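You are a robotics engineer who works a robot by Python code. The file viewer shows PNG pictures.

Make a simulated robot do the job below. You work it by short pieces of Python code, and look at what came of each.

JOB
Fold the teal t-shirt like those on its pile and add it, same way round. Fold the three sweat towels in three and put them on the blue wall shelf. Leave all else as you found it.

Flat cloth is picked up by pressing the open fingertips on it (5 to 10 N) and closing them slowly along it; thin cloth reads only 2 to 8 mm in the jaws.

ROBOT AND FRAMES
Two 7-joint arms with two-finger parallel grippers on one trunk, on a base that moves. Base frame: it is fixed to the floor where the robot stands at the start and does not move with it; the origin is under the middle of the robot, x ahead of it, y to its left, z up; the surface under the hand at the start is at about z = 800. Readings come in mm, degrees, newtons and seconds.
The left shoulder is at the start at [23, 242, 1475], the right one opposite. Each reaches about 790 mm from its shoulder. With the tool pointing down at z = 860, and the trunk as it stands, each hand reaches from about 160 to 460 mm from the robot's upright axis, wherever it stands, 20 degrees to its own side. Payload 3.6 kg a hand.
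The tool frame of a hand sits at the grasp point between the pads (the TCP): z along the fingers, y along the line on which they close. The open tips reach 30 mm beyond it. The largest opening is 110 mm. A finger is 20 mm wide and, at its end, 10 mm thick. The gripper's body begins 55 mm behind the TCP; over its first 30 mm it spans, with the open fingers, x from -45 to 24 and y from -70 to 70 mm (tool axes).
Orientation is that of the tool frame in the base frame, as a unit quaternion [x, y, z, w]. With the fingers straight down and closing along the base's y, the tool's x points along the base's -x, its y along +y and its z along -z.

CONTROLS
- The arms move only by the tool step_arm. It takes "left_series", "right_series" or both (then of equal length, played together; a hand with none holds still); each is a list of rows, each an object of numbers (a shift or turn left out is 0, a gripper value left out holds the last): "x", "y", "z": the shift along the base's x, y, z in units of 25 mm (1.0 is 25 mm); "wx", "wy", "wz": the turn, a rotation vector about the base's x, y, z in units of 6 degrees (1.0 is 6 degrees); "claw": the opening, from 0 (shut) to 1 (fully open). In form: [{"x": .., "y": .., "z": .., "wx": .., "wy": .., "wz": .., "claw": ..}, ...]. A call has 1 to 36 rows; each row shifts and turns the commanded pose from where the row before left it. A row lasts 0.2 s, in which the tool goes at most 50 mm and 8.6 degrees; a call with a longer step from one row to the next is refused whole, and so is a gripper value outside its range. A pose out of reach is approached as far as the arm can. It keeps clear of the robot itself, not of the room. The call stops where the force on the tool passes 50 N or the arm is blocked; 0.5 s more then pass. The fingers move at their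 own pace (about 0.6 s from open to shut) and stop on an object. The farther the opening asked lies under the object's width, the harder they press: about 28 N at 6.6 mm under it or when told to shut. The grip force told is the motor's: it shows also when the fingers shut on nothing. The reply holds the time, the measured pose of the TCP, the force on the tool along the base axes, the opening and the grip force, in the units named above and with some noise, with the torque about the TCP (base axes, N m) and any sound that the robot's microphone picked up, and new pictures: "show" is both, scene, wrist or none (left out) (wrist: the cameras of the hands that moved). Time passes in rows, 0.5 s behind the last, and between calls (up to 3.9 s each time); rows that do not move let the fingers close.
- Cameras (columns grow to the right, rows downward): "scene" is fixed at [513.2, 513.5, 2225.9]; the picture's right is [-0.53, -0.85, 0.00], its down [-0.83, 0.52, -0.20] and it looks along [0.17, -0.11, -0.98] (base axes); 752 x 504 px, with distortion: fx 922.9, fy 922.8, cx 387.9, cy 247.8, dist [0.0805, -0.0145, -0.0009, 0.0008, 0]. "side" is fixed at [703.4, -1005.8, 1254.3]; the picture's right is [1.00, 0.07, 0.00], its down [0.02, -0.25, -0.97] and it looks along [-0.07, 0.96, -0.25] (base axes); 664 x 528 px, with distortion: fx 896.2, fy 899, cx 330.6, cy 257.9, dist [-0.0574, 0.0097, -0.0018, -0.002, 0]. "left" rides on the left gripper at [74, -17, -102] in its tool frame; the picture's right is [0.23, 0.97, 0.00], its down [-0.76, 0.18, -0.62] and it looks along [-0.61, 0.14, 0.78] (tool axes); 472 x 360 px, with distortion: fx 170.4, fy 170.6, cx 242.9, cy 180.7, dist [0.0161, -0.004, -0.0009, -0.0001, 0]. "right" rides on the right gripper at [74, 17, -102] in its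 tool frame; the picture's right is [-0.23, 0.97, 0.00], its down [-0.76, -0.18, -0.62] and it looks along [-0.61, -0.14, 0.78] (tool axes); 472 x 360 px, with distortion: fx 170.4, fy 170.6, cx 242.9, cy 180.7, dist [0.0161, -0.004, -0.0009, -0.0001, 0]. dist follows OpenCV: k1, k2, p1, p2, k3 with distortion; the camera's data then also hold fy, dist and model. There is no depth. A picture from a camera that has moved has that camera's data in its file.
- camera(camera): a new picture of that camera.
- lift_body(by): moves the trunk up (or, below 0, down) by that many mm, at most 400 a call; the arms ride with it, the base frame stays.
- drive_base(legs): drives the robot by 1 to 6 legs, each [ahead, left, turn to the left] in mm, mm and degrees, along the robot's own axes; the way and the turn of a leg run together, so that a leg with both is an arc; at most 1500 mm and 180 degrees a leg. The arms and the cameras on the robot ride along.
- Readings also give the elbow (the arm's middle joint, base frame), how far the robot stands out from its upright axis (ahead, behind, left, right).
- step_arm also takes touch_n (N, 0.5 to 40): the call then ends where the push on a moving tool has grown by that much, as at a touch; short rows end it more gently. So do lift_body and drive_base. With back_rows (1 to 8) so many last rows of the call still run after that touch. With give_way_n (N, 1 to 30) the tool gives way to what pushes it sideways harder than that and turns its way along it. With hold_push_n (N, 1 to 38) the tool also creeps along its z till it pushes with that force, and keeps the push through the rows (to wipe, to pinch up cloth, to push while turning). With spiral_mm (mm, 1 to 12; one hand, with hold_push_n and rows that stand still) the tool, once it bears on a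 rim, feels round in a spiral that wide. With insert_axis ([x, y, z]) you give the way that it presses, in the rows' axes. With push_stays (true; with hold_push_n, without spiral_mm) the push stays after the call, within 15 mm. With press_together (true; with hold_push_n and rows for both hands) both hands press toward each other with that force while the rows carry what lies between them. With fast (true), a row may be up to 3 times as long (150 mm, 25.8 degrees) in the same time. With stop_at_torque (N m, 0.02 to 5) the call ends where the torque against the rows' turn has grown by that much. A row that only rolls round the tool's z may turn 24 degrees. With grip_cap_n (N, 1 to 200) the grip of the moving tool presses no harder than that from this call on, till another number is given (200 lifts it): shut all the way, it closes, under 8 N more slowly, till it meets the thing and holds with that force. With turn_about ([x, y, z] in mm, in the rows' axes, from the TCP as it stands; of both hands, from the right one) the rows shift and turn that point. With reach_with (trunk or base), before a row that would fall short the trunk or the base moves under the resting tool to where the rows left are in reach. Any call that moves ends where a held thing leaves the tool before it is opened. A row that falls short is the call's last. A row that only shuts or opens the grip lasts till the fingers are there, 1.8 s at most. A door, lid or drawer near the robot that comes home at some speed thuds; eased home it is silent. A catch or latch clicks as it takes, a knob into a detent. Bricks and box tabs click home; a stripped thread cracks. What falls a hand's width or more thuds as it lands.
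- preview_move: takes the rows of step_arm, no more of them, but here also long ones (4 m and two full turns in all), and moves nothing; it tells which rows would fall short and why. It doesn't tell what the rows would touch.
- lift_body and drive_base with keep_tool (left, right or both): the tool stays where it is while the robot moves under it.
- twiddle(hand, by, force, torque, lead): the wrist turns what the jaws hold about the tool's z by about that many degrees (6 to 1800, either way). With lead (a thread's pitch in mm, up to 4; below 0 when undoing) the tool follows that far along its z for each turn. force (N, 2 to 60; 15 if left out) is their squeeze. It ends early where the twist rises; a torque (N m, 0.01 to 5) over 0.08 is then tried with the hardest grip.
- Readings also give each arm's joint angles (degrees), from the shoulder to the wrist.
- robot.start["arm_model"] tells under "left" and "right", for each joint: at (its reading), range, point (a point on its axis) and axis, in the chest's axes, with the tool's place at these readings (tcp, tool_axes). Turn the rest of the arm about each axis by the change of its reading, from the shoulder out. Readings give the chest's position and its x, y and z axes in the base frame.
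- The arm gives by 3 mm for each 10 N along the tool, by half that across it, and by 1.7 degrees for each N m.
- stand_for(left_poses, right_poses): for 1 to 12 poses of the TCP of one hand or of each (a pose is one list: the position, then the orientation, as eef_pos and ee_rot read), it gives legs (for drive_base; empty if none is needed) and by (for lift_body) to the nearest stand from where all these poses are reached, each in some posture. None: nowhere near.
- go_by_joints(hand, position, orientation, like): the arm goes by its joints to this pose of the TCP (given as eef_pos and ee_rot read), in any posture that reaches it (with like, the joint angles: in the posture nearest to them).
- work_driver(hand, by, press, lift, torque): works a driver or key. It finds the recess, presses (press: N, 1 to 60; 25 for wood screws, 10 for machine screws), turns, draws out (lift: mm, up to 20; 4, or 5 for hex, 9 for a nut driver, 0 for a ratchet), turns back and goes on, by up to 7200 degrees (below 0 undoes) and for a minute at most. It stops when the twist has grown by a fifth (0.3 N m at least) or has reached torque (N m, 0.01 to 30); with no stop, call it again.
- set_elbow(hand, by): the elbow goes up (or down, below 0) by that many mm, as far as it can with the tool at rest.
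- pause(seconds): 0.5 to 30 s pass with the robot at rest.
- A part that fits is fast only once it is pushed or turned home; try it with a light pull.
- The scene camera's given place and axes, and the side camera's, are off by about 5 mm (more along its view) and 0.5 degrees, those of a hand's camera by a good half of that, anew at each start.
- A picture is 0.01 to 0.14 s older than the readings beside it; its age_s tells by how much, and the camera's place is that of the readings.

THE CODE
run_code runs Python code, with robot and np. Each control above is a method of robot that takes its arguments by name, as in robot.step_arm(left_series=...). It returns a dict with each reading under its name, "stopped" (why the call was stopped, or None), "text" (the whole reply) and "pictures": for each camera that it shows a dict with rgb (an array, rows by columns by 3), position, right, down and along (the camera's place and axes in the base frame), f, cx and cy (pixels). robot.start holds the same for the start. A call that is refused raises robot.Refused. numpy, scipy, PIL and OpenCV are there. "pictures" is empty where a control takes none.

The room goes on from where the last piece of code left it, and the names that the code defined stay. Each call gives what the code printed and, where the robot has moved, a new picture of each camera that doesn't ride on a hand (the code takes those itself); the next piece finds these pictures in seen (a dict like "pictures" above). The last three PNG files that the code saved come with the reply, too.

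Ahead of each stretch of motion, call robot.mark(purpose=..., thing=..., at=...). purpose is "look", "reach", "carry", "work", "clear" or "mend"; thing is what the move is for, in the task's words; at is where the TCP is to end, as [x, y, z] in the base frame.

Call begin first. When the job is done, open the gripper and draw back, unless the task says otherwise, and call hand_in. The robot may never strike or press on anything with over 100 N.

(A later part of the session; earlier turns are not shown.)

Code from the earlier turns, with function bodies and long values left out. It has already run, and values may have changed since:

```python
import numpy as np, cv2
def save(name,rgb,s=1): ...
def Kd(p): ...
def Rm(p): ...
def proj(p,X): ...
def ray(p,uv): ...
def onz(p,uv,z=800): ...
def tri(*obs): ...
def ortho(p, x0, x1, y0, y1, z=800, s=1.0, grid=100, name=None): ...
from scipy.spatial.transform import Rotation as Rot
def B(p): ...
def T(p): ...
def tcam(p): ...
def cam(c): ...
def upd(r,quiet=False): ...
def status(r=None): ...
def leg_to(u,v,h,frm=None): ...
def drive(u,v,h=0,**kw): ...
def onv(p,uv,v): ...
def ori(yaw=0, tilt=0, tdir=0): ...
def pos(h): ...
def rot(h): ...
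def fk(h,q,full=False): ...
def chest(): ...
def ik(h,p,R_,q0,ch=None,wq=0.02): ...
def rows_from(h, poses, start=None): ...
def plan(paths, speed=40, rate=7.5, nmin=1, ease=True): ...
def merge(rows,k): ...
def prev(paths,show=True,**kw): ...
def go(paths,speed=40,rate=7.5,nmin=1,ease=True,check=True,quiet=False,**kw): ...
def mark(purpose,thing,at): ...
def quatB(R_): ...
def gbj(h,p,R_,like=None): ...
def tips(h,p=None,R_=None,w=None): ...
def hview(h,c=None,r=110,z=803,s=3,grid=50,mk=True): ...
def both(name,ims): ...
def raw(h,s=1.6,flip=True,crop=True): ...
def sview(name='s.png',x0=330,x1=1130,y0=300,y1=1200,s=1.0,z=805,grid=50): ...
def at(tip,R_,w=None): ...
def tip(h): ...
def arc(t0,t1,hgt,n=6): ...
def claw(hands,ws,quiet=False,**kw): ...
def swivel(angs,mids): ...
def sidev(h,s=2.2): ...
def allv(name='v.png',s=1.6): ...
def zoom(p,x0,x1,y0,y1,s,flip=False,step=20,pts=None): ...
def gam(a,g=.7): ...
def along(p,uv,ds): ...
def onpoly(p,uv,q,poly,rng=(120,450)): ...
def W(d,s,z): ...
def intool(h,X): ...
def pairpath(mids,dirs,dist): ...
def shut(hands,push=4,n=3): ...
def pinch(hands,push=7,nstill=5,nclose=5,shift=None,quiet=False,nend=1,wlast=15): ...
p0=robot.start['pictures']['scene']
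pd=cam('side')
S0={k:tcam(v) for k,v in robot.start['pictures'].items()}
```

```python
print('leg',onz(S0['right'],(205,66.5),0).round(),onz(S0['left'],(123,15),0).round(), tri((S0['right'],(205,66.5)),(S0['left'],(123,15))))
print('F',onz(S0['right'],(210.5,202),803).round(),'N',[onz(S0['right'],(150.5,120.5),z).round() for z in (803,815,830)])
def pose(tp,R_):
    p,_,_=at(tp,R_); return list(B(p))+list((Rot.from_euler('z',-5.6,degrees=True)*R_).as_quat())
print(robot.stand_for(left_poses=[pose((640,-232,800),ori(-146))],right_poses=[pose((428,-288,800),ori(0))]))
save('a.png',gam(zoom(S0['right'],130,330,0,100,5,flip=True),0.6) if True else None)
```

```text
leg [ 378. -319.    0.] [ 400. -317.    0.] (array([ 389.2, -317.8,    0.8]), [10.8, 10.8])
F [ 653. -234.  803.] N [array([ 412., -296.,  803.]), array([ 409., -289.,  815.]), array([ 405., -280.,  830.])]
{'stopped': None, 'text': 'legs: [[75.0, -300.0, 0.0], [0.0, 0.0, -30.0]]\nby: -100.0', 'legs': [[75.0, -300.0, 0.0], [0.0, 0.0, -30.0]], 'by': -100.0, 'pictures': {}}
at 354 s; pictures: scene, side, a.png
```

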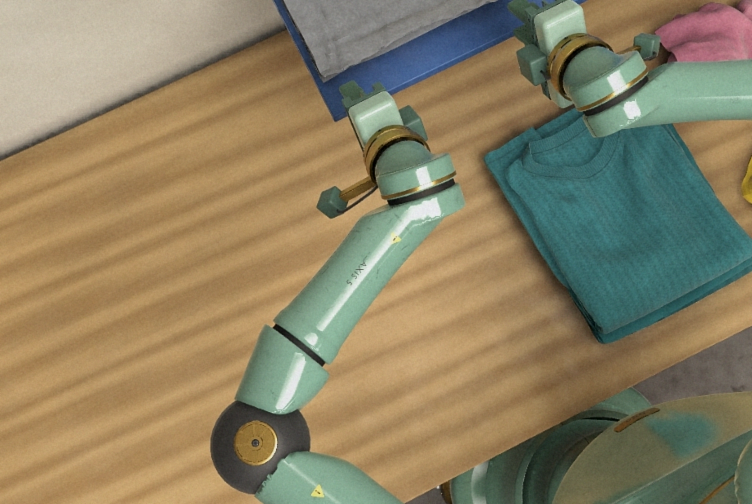

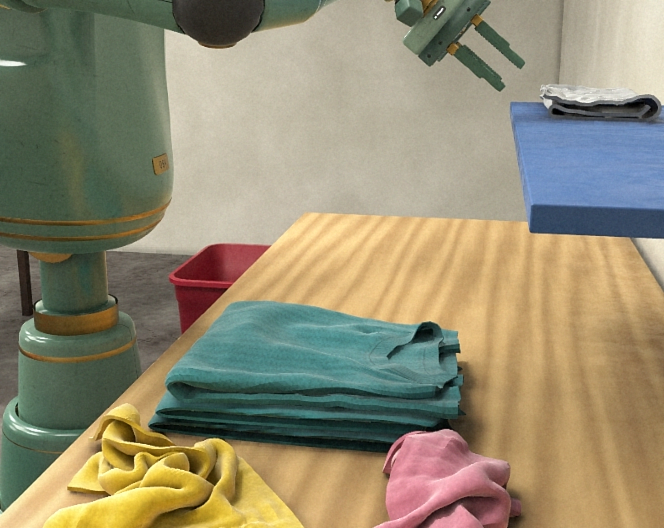

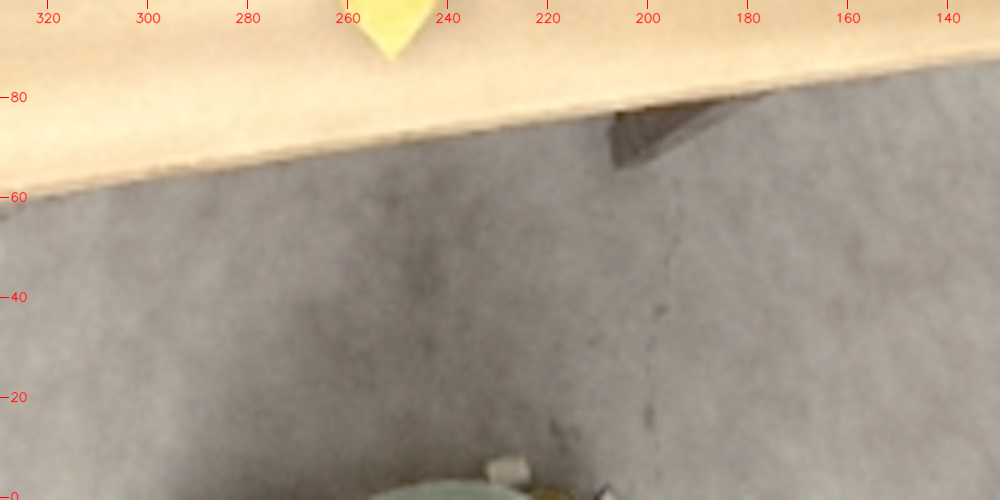

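```python
mark('reach','yellow sweat towel corners',(640,-232,850))
P={'left':[at((745,410,1150),ori(-95,30,0),34),at((645,387,1020),ori(-106,0,0),43)],'right':[at((720,195,1150),ori(75,28,0),34),at((570,180,1020),ori(40,0,0),48)]}
go(P,speed=45)
drive(200,20,-40)
upd(robot.lift_body(by=-30),True)
print(tip('left'),tip('right'))
both('a.png',[hview('left',c=(600,-220),r=130,s=3,z=805),hview('right',c=(470,-260),r=130,s=3,z=810)])
both('b.png',[raw('left',2),raw('right',2)])
```

```text
t=356.5 stop=None 
 left: p=[ 644.9  387.3 1049.9] z=[ 0.  0. -1.] y=[ 0.96 -0.27 -0.  ] F=[0.3 0.  0.3] w=42.4 g=0.1 elb=[ 528.  646. 1297.] q=[87, 27, -99, 98, 112, -95, -6]
 right: p=[ 569.1  180.2 1049.7] z=[-0.  0. -1.] y=[-0.64  0.77  0.01] F=[0.2 0.  0.2] w=46.7 g=0.2 elb=[ 507. -103. 1243.] q=[74, 33, -86, 117, 109, -110, 79]
 base u,v,h=203,282,0.3 chest=[ 222.  284. 1330.] cz=[0.05 0.   1.  ] travel=[-443.0, 320.0] out=[500.0, 330.0, 420.0, 450.0]
t=358.8 stop=None 
 left: p=[ 608.5 -174.9 1049.5] z=[ 0. -0. -1.] y=[ 0.57 -0.82  0.  ] F=[ 0.2 -0.2  0.7] w=42.4 g=0.0 elb=[ 682.   98. 1296.] q=[87, 28, -99, 98, 112, -95, -6]
 right: p=[ 418.4 -286.7 1050.1] z=[-0.  0. -1.] y=[-0.  1.  0.] F=[ 0.1 -0.2  0.2] w=46.7 g=0.1 elb=[ 189. -466. 1244.] q=[74, 33, -86, 117, 109, -110, 79]
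 base u,v,h=202,29,-39.5 chest=[ 217.   16. 1330.] cz=[ 0.04 -0.03  1.  ] travel=[-443.0, 320.0] out=[500.0, 310.0, 430.0, 450.0]
[ 608.17109063 -175.61929478  990.50029971] [ 417.17705411 -287.14411361  990.40029991]
at 360 s; pictures: scene, side, a.png, b.png
```

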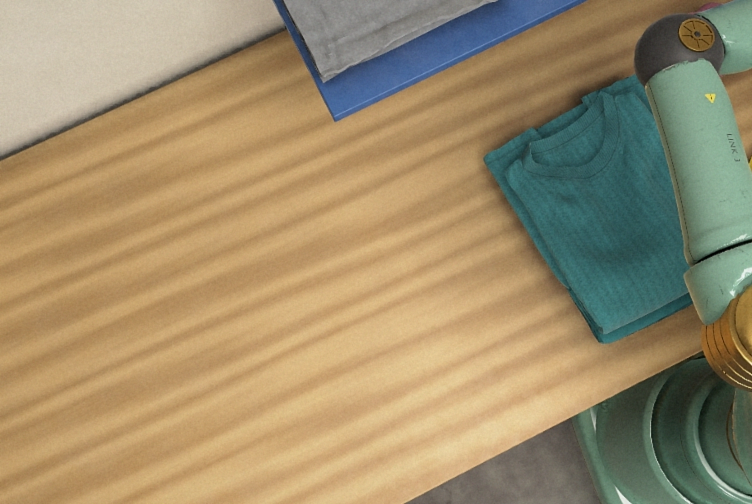

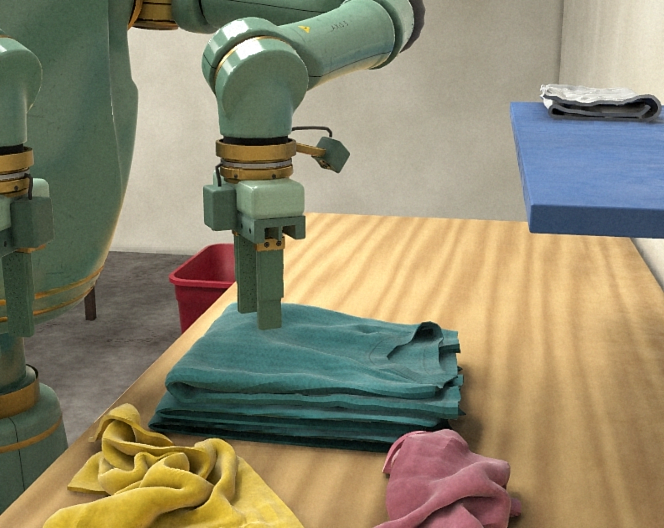

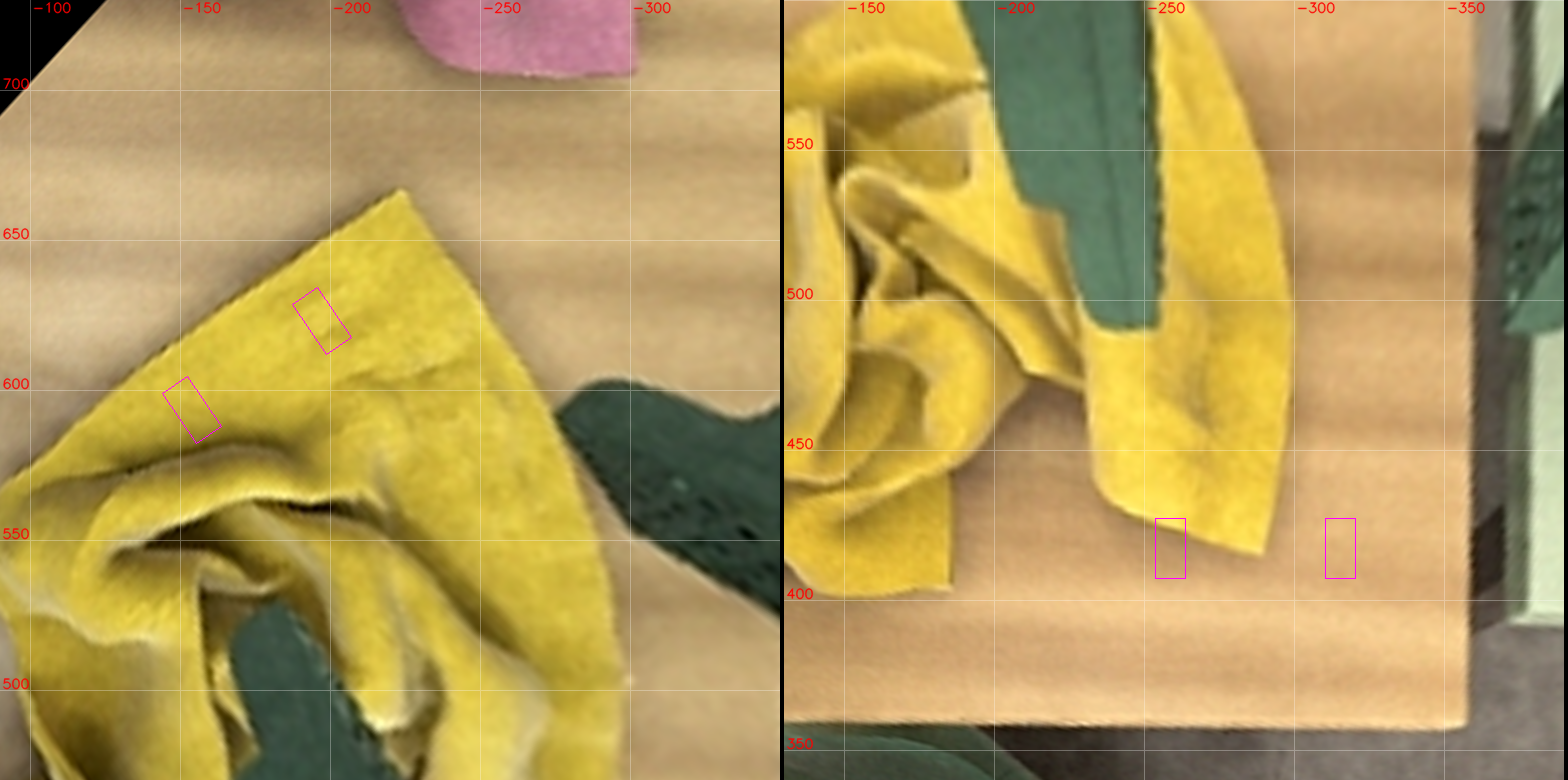

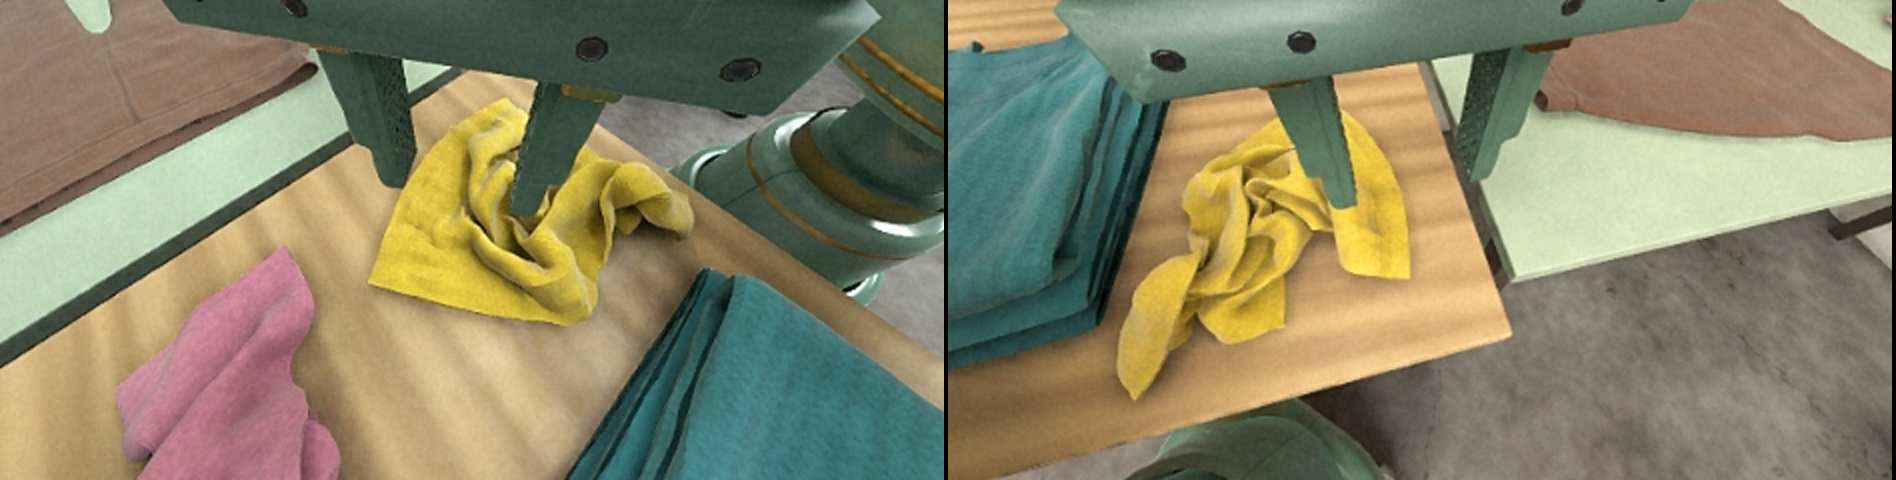

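```python
PL1=cam('left'); PR1=cam('right')
RL=ori(-144.5); RR=ori(-8)
go({'left':[at((648,-222,900),RL,43),at((653,-228.5,822),RL,43)],'right':[at((432,-288,900),RR,43),at((433.5,-288,830),RR,43)]},speed=35)
both('a.png',[hview('left',c=(645,-225),r=70,s=5,z=805),hview('right',c=(450,-280),r=70,s=5,z=808)])
both('b.png',[raw('left',2),raw('right',2)])
print(tri((PR1,proj(PR1,[416,-290,810])),(S0['right'],(150.5,120.5))))
```

```text
t=361.7 stop=None 
 left: p=[ 652.9 -228.9  851.5] z=[-0.  0. -1.] y=[ 0.58 -0.82 -0.  ] F=[ 0.5 -0.2  0.7] w=42.4 g=0.0 elb=[ 625.   34. 1158.] q=[68, 11, -95, 57, 96, -80, -32]
 right: p=[ 433.4 -288.3  859.3] z=[ 0.  0. -1.] y=[0.14 0.99 0.  ] F=[-0.1 -0.   0.3] w=43.5 g=0.0 elb=[ 218. -440. 1171.] q=[70, 25, -106, 97, 86, -80, 72]
 base u,v,h=202,29,-39.5 chest=[ 220.   11. 1300.] cz=[ 0.05 -0.04  1.  ] travel=[-413.0, 350.0] out=[570.0, 310.0, 340.0, 420.0]
(array([ 412.1, -289.9,  813.9]), [2.9, 2.9])
at 362 s; pictures: scene, side, a.png, b.png
```

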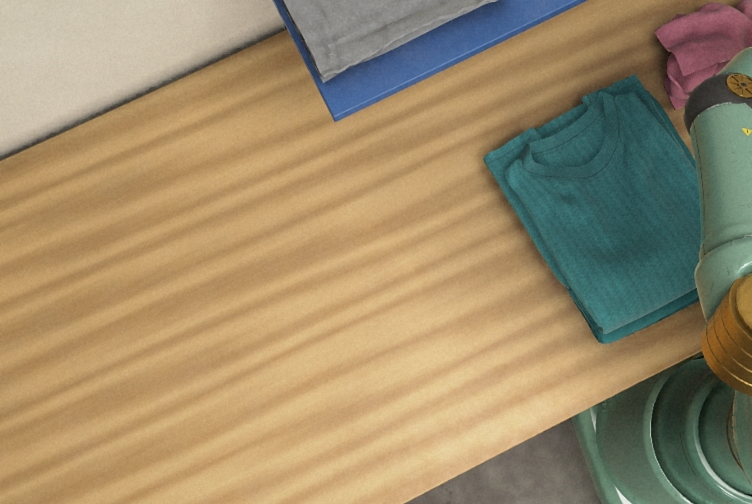

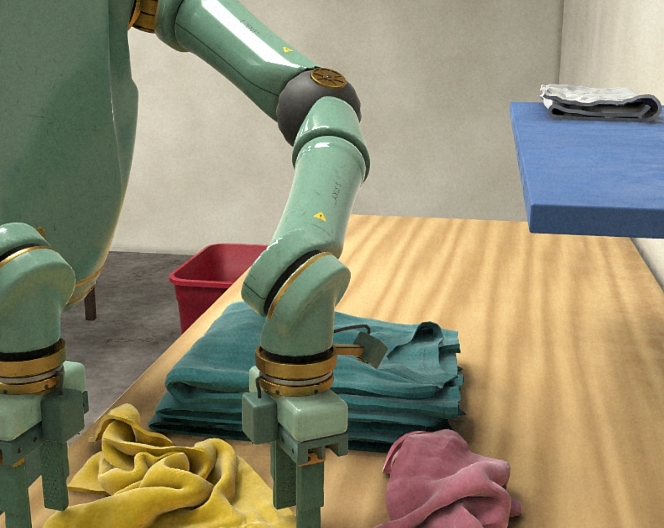

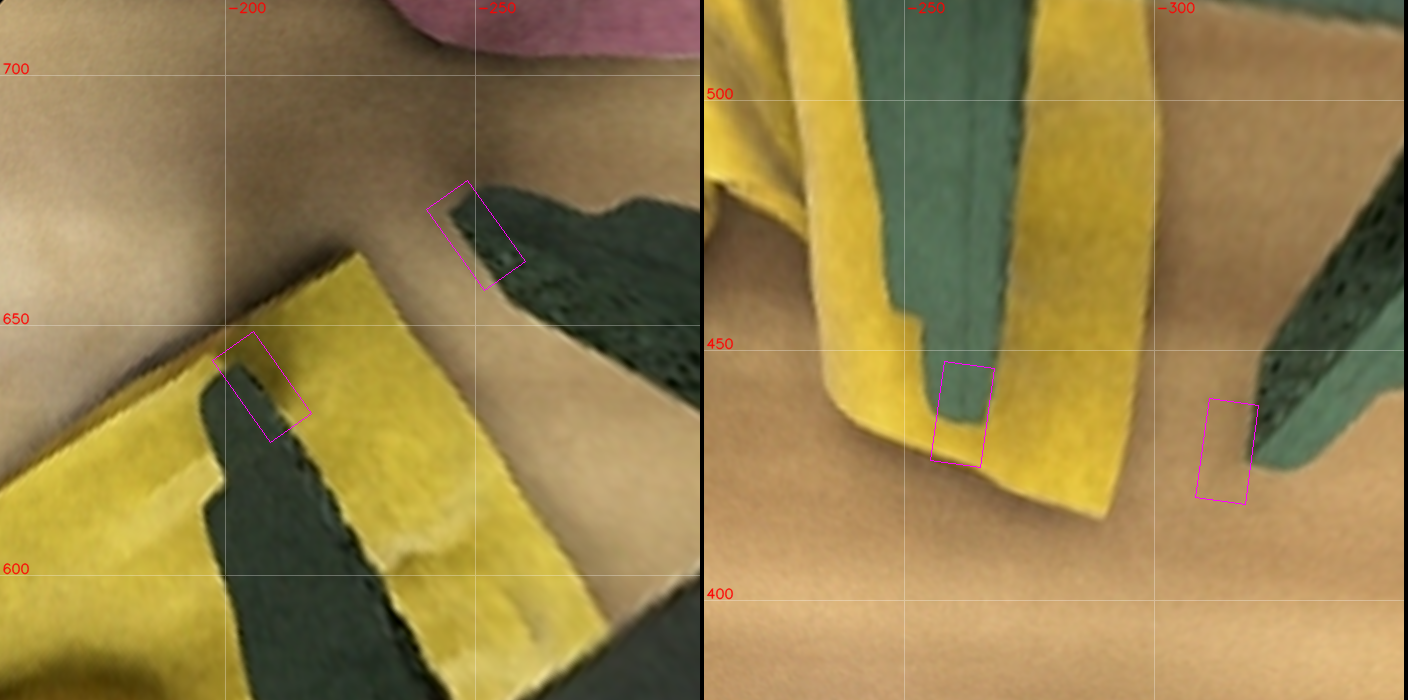

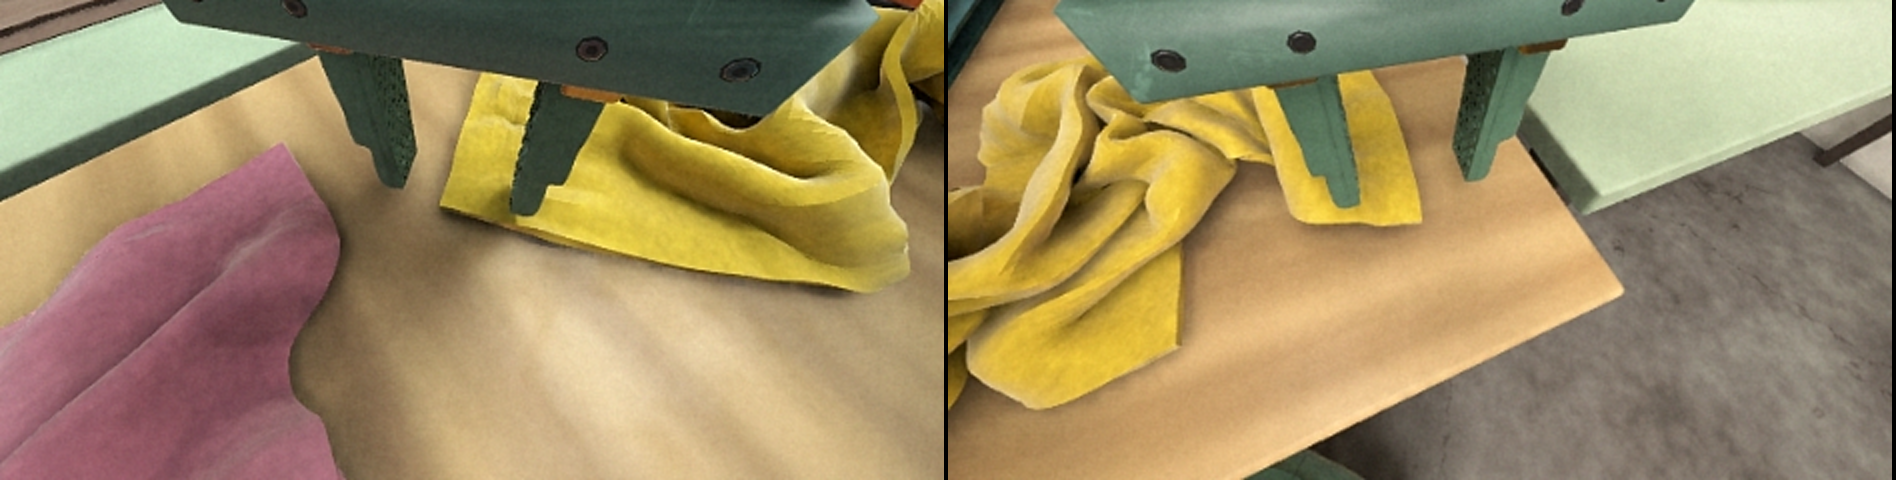

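```python
PL2=cam('left')
go({'left':[at((651,-230,812),RL)],'right':[at((432,-288,812),RR)]},speed=12,quiet=True)
r=pinch(['left','right'],push=6,nstill=5,nclose=5,shift={'left':[-7,10,0],'right':[2,12,0]})
both('b.png',[zoom(cam('left'),170,290,80,170,6,flip=True),zoom(cam('right'),190,310,80,170,6,flip=True)])
```

```text
t=365.2 stop=None 
 left: p=[ 643.9 -221.1  835.1] z=[ 0.   -0.01 -1.  ] y=[ 0.58 -0.82  0.01] F=[ 0.9 -1.7  5.8] w=5.4 g=6.7 elb=[ 623.   41. 1149.] q=[66, 12, -96, 59, 93, -78, -31]
 right: p=[ 434.5 -276.4  832.8] z=[ 0. -0. -1.] y=[ 0.14  0.99 -0.  ] F=[ 0.1 -1.   6.2] w=0.0 g=21.7 elb=[ 224. -427. 1153.] q=[66, 23, -107, 93, 82, -78, 72]
 base u,v,h=202,29,-39.5 chest=[ 220.   11. 1300.] cz=[ 0.05 -0.04  1.  ] travel=[-413.0, 350.0] out=[560.0, 310.0, 350.0, 400.0]
at 365 s; pictures: scene, side, b.png
```

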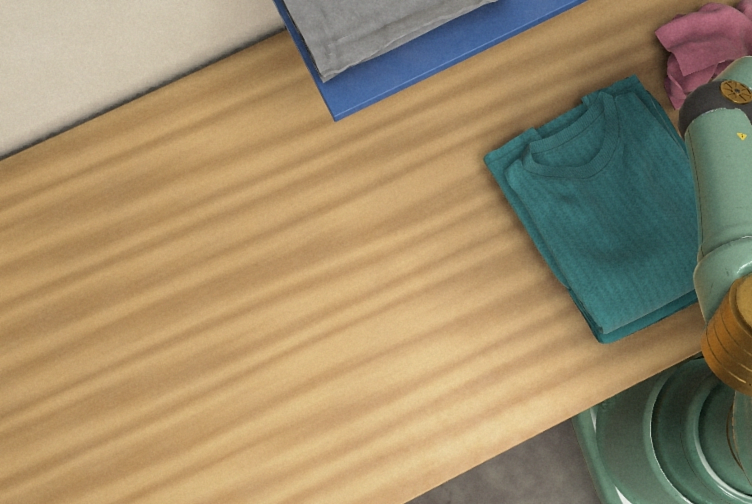

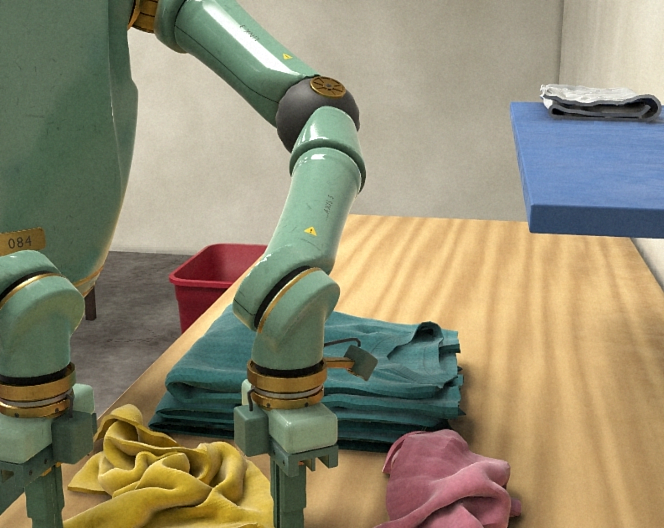

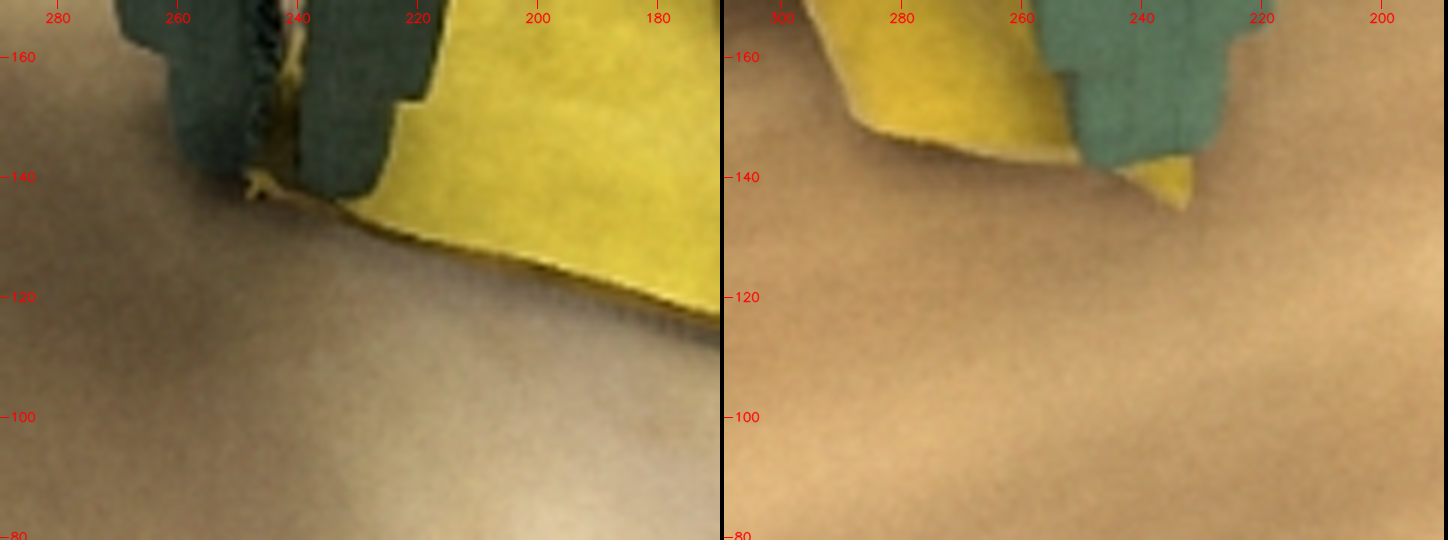

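```python
mark('mend','yellow sweat towel near corner',(436,-272,845))
go({'right':[at((434.5,-276,813),RR,3),at((436,-272,820),RR,50)]},speed=8,nmin=4)
both('a.png',[hview('left',c=(645,-225),r=60,s=6,z=804),hview('right',c=(450,-270),r=60,s=6,z=806)])
both('b.png',[zoom(cam('left'),200,280,110,190,9,flip=True),zoom(cam('right'),170,330,80,200,6,flip=True)])
```

```text
t=366.9 stop=None 
 left: p=[ 643.8 -220.9  835.2] z=[ 0.   -0.01 -1.  ] y=[ 0.58 -0.82  0.01] F=[ 0.5 -0.7  6.1] w=4.1 g=28.4 elb=[ 624.   42. 1149.] q=[66, 12, -96, 59, 93, -78, -31]
 right: p=[ 436.4 -271.5  848.1] z=[ 0.  0. -1.] y=[0.14 0.99 0.  ] F=[ 0.  -0.2  0. ] w=50.0 g=0.1 elb=[ 227. -430. 1161.] q=[68, 23, -107, 95, 84, -80, 73]
 base u,v,h=202,29,-39.5 chest=[ 220.   11. 1300.] cz=[ 0.05 -0.04  1.  ] travel=[-413.0, 350.0] out=[560.0, 310.0, 350.0, 400.0]
at 367 s; pictures: scene, side, a.png, b.png
```

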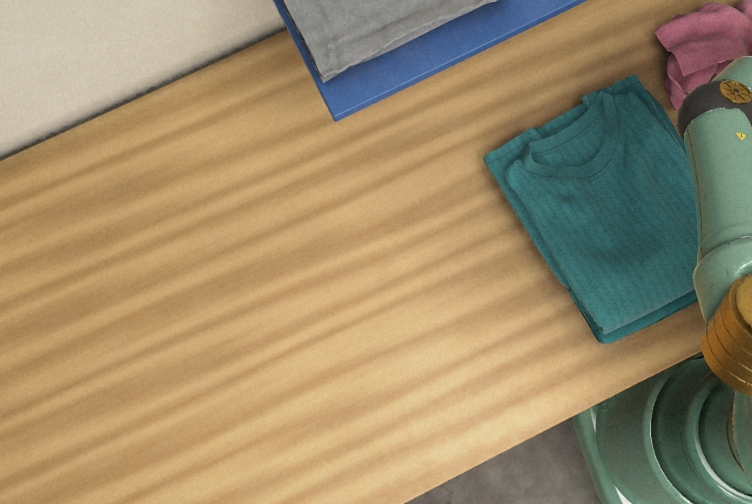

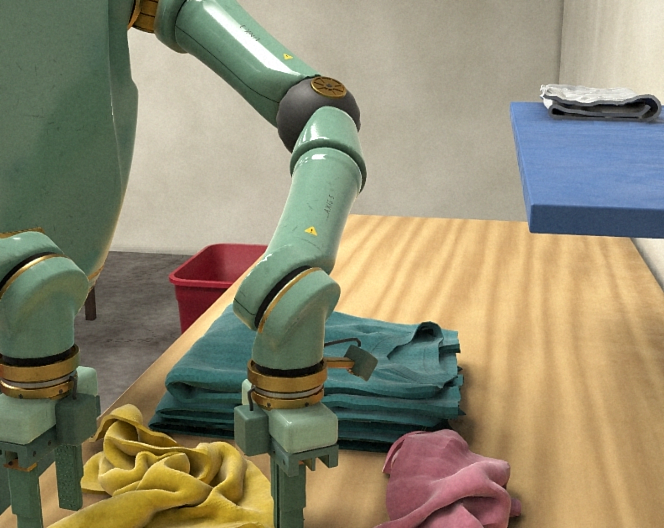

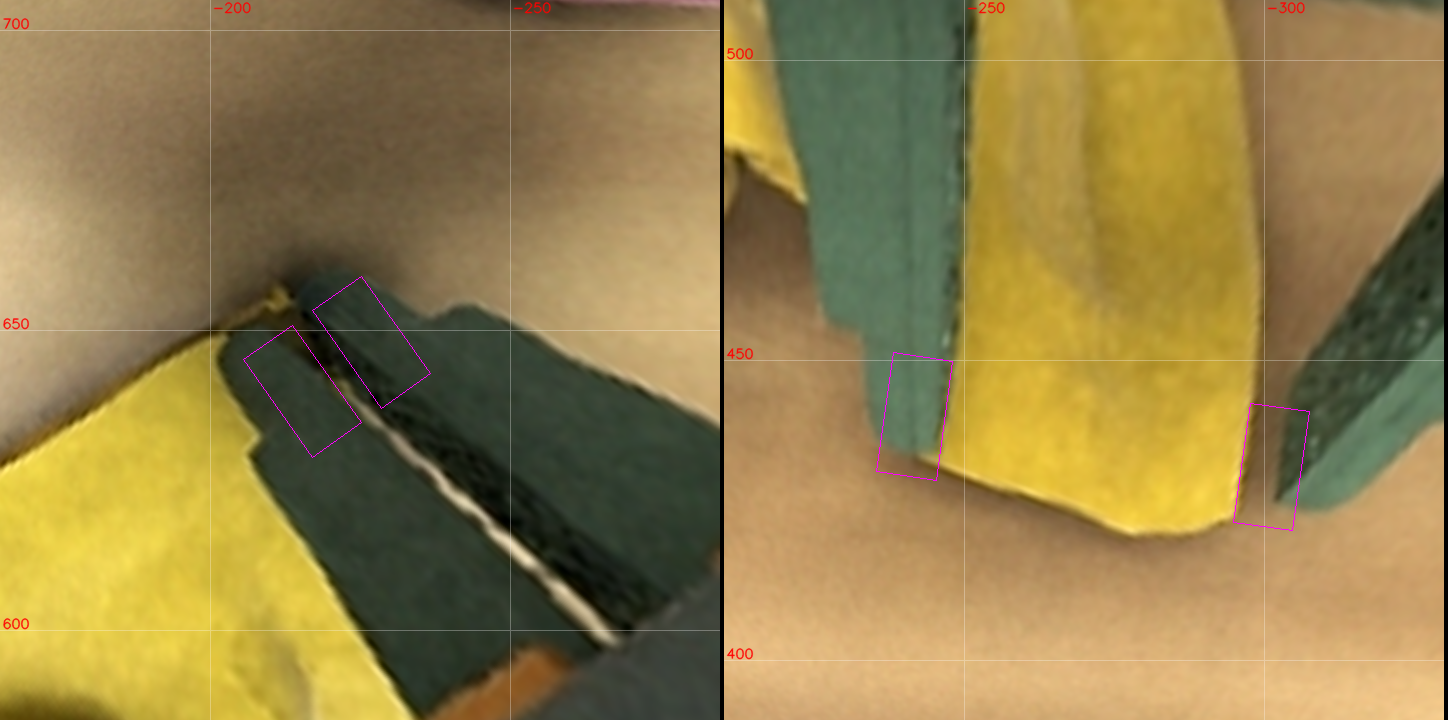

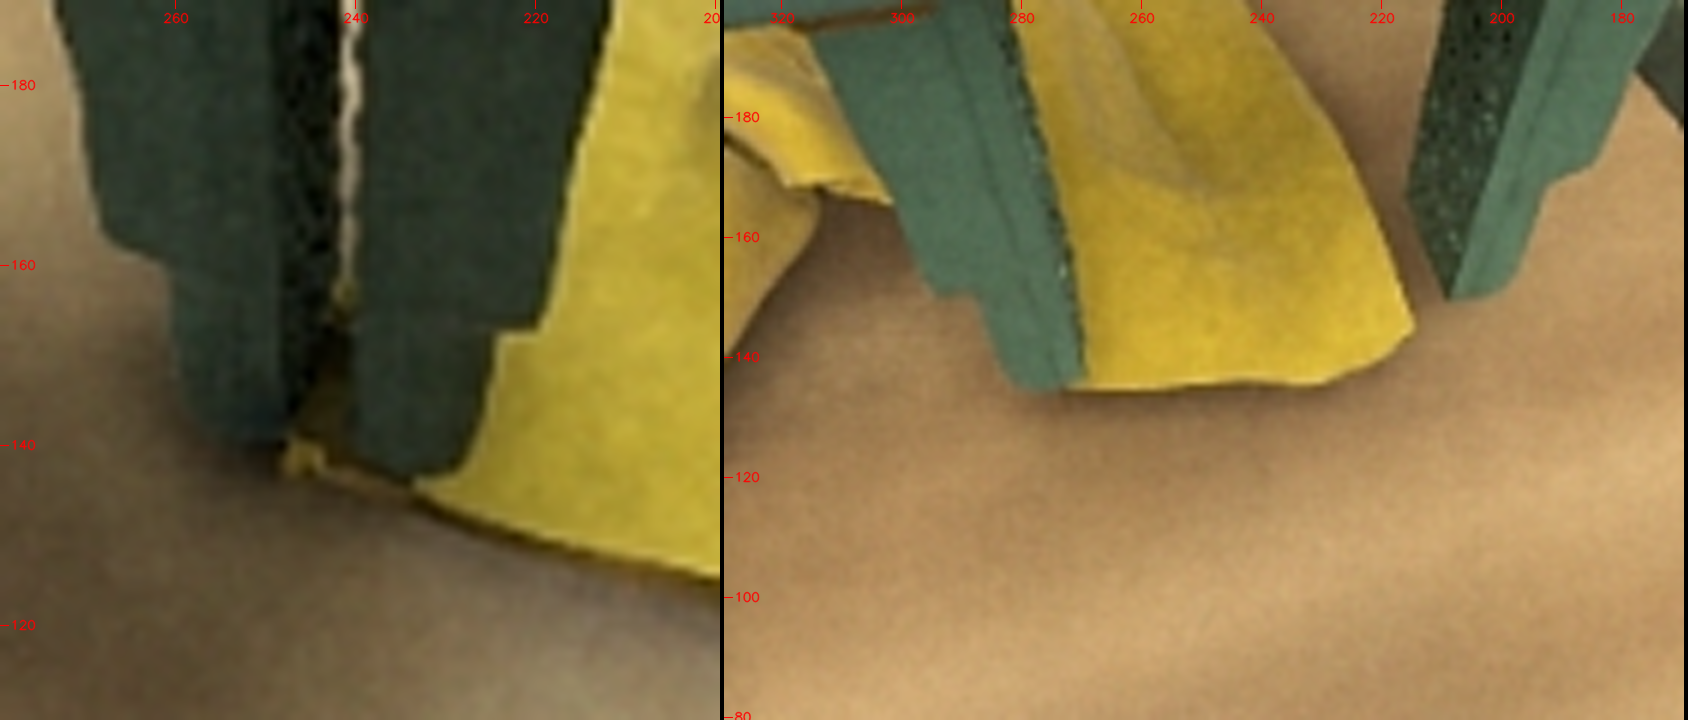

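```python
go({'right':[at((438,-276,820),RR,28),at((438,-276,809),RR,28)]},speed=6,nmin=3,quiet=True)
r=pinch(['right'],push=7,nstill=4,nclose=4,wlast=14,nend=2)
both('b.png',[zoom(cam('right'),190,310,90,190,7,flip=True)])
```

```text
t=372.1 stop=None 
 left: p=[ 643.7 -220.8  835.2] z=[ 0.   -0.01 -1.  ] y=[ 0.58 -0.82  0.01] F=[ 0.7 -0.9  5.8] w=4.1 g=27.8 elb=[ 624.   42. 1149.] q=[66, 12, -96, 59, 93, -78, -31]
 right: p=[ 438.  -275.8  832.8] z=[ 0. -0. -1.] y=[ 0.14  0.99 -0.  ] F=[1.2 0.2 6.6] w=3.5 g=27.9 elb=[ 227. -425. 1152.] q=[66, 22, -107, 92, 83, -78, 71]
 base u,v,h=202,29,-39.5 chest=[ 220.   11. 1300.] cz=[ 0.05 -0.04  1.  ] travel=[-413.0, 350.0] out=[560.0, 310.0, 350.0, 400.0]
at 372 s; pictures: scene, side, b.png
```

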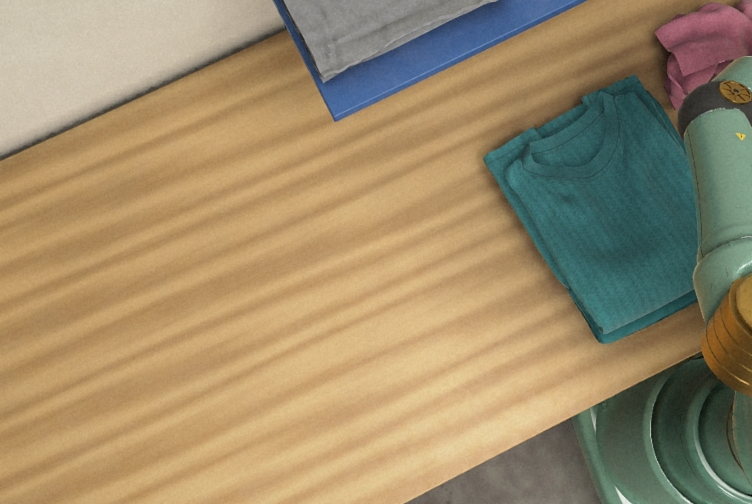

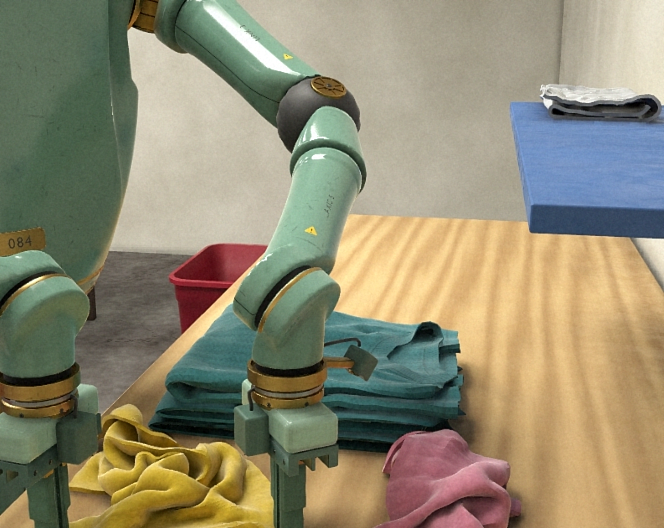

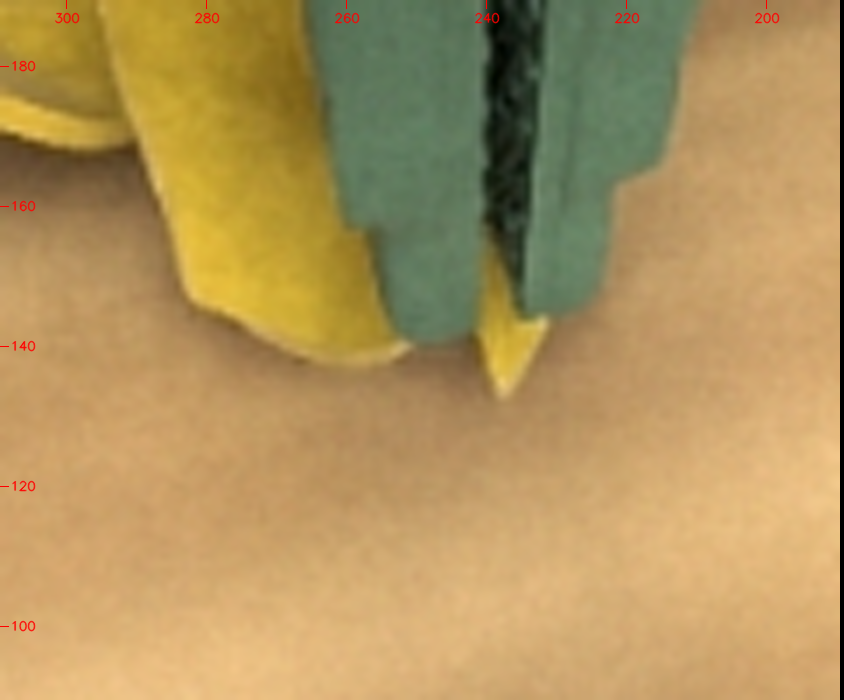

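```python
mark('carry','yellow sweat towel',(583,-137,1330))
H=-39.5
def pairwp(c,hd,dist,z,tilt,yl=None,yr=None,dz=-2):
    d=np.array([np.cos(np.radians(hd)),np.sin(np.radians(hd))]); c=np.array(c,float)
    l=np.r_[c+d*dist/2,z]; r_=np.r_[c-d*dist/2,z+dz]
    return at(l,ori(hd-180 if yl is None else yl,tilt,hd-90)),at(r_,ori(hd if yr is None else yr,tilt,hd-90))
W=[pairwp((538,-243),15,216,850,0,-146,-2),pairwp((528,-228),22,222,980,5,-146,15),pairwp((520,-222),36,226,1140,18,-140,34),pairwp((535,-240),50.5,226,1305,40)]
P={'left':[w[0] for w in W],'right':[w[1] for w in W]}
go(P,speed=35)
both('b.png',[raw('left',2,crop=False),raw('right',2,crop=False)])
```

```text
t=375.8 stop=None 
 left: p=[ 590.9 -139.3 1326. ] z=[ 0.49 -0.4  -0.77] y=[ 0.6  -0.49  0.64] F=[-2.1 -2.   1.2] w=3.2 g=28.0 elb=[ 661.  175. 1453.] q=[129, 37, -89, 127, 122, -110, 35]
 right: p=[ 448.2 -315.4 1324.2] z=[ 0.49 -0.41 -0.77] y=[-0.6   0.49 -0.64] F=[ 1.4  2.5 -1.4] w=3.2 g=27.9 elb=[ 167. -456. 1439.] q=[124, 34, -84, 126, 123, -117, 40]
 base u,v,h=202,29,-39.5 chest=[ 221.   11. 1299.] cz=[ 0.05 -0.04  1.  ] travel=[-413.0, 350.0] out=[440.0, 310.0, 470.0, 460.0]
at 376 s; pictures: scene, side, b.png
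```

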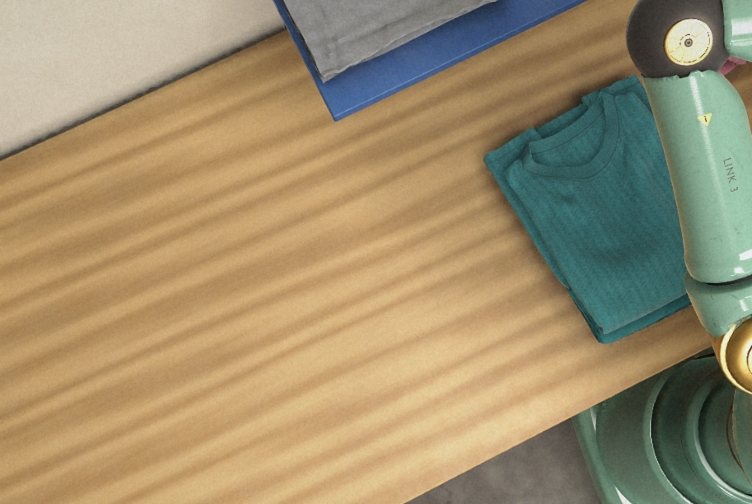

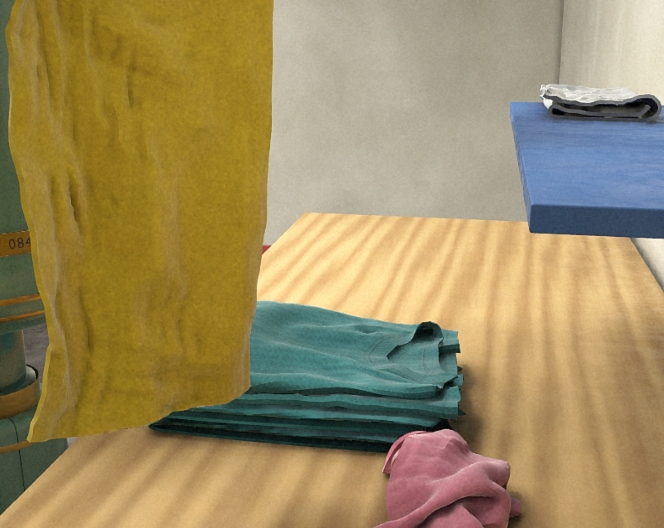

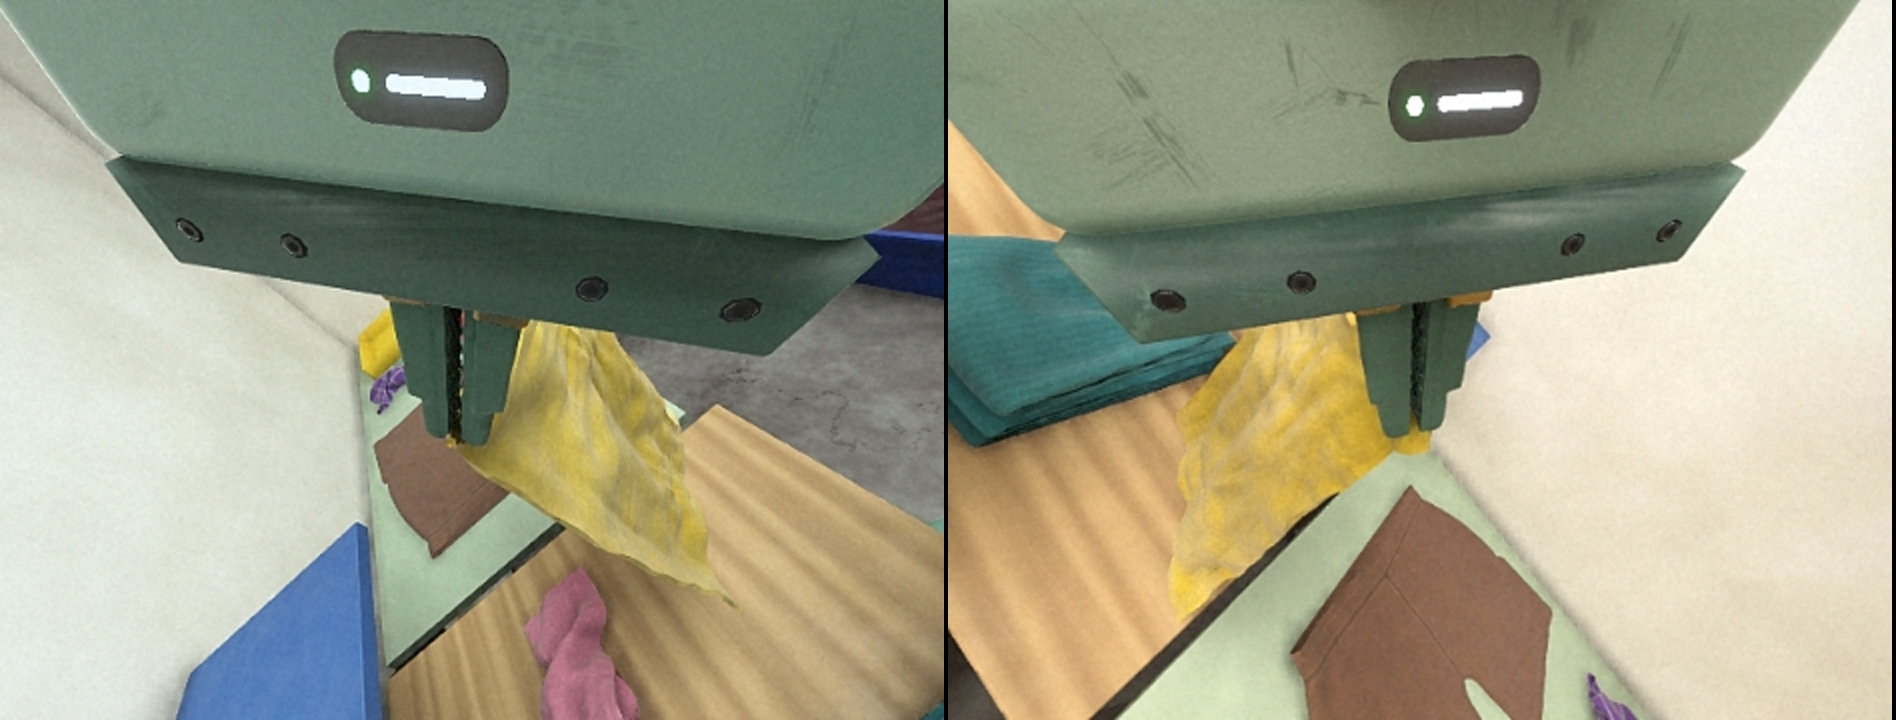

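```python
PL3=cam('left'); pd=cam('side')
def onplane(p,uv,X0,n):
    o,v=ray(p,uv); n=np.array(n,float); return o+v*((np.array(X0)-o)@n)/(v@n)
n=[np.cos(np.radians(H)),np.sin(np.radians(H)),0]
for uv in [(27,441),(140,418),(250,392),(8,100),(272,100)]: print(uv,onplane(pd,uv,tip('left'),n).round())
print(tip('left'),tip('right'))
save('a.png',zoom(PL3,270,400,0,110,8,flip=True,step=10))
ortho(PL3,640,950,-380,-100,z=820,s=3,grid=50,name='b.png')
```

```text
(27, 441) [ 451. -339.  936.]
(140, 418) [ 515. -262.  926.]
(250, 392) [ 589. -172.  918.]
(8, 100) [ 457. -331. 1201.]
(272, 100) [ 609. -148. 1188.]
[ 605.7193033  -151.41407451 1302.88972171] [ 462.84516435 -327.65884922 1301.07359205]
at 380 s; pictures: a.png, b.png
```

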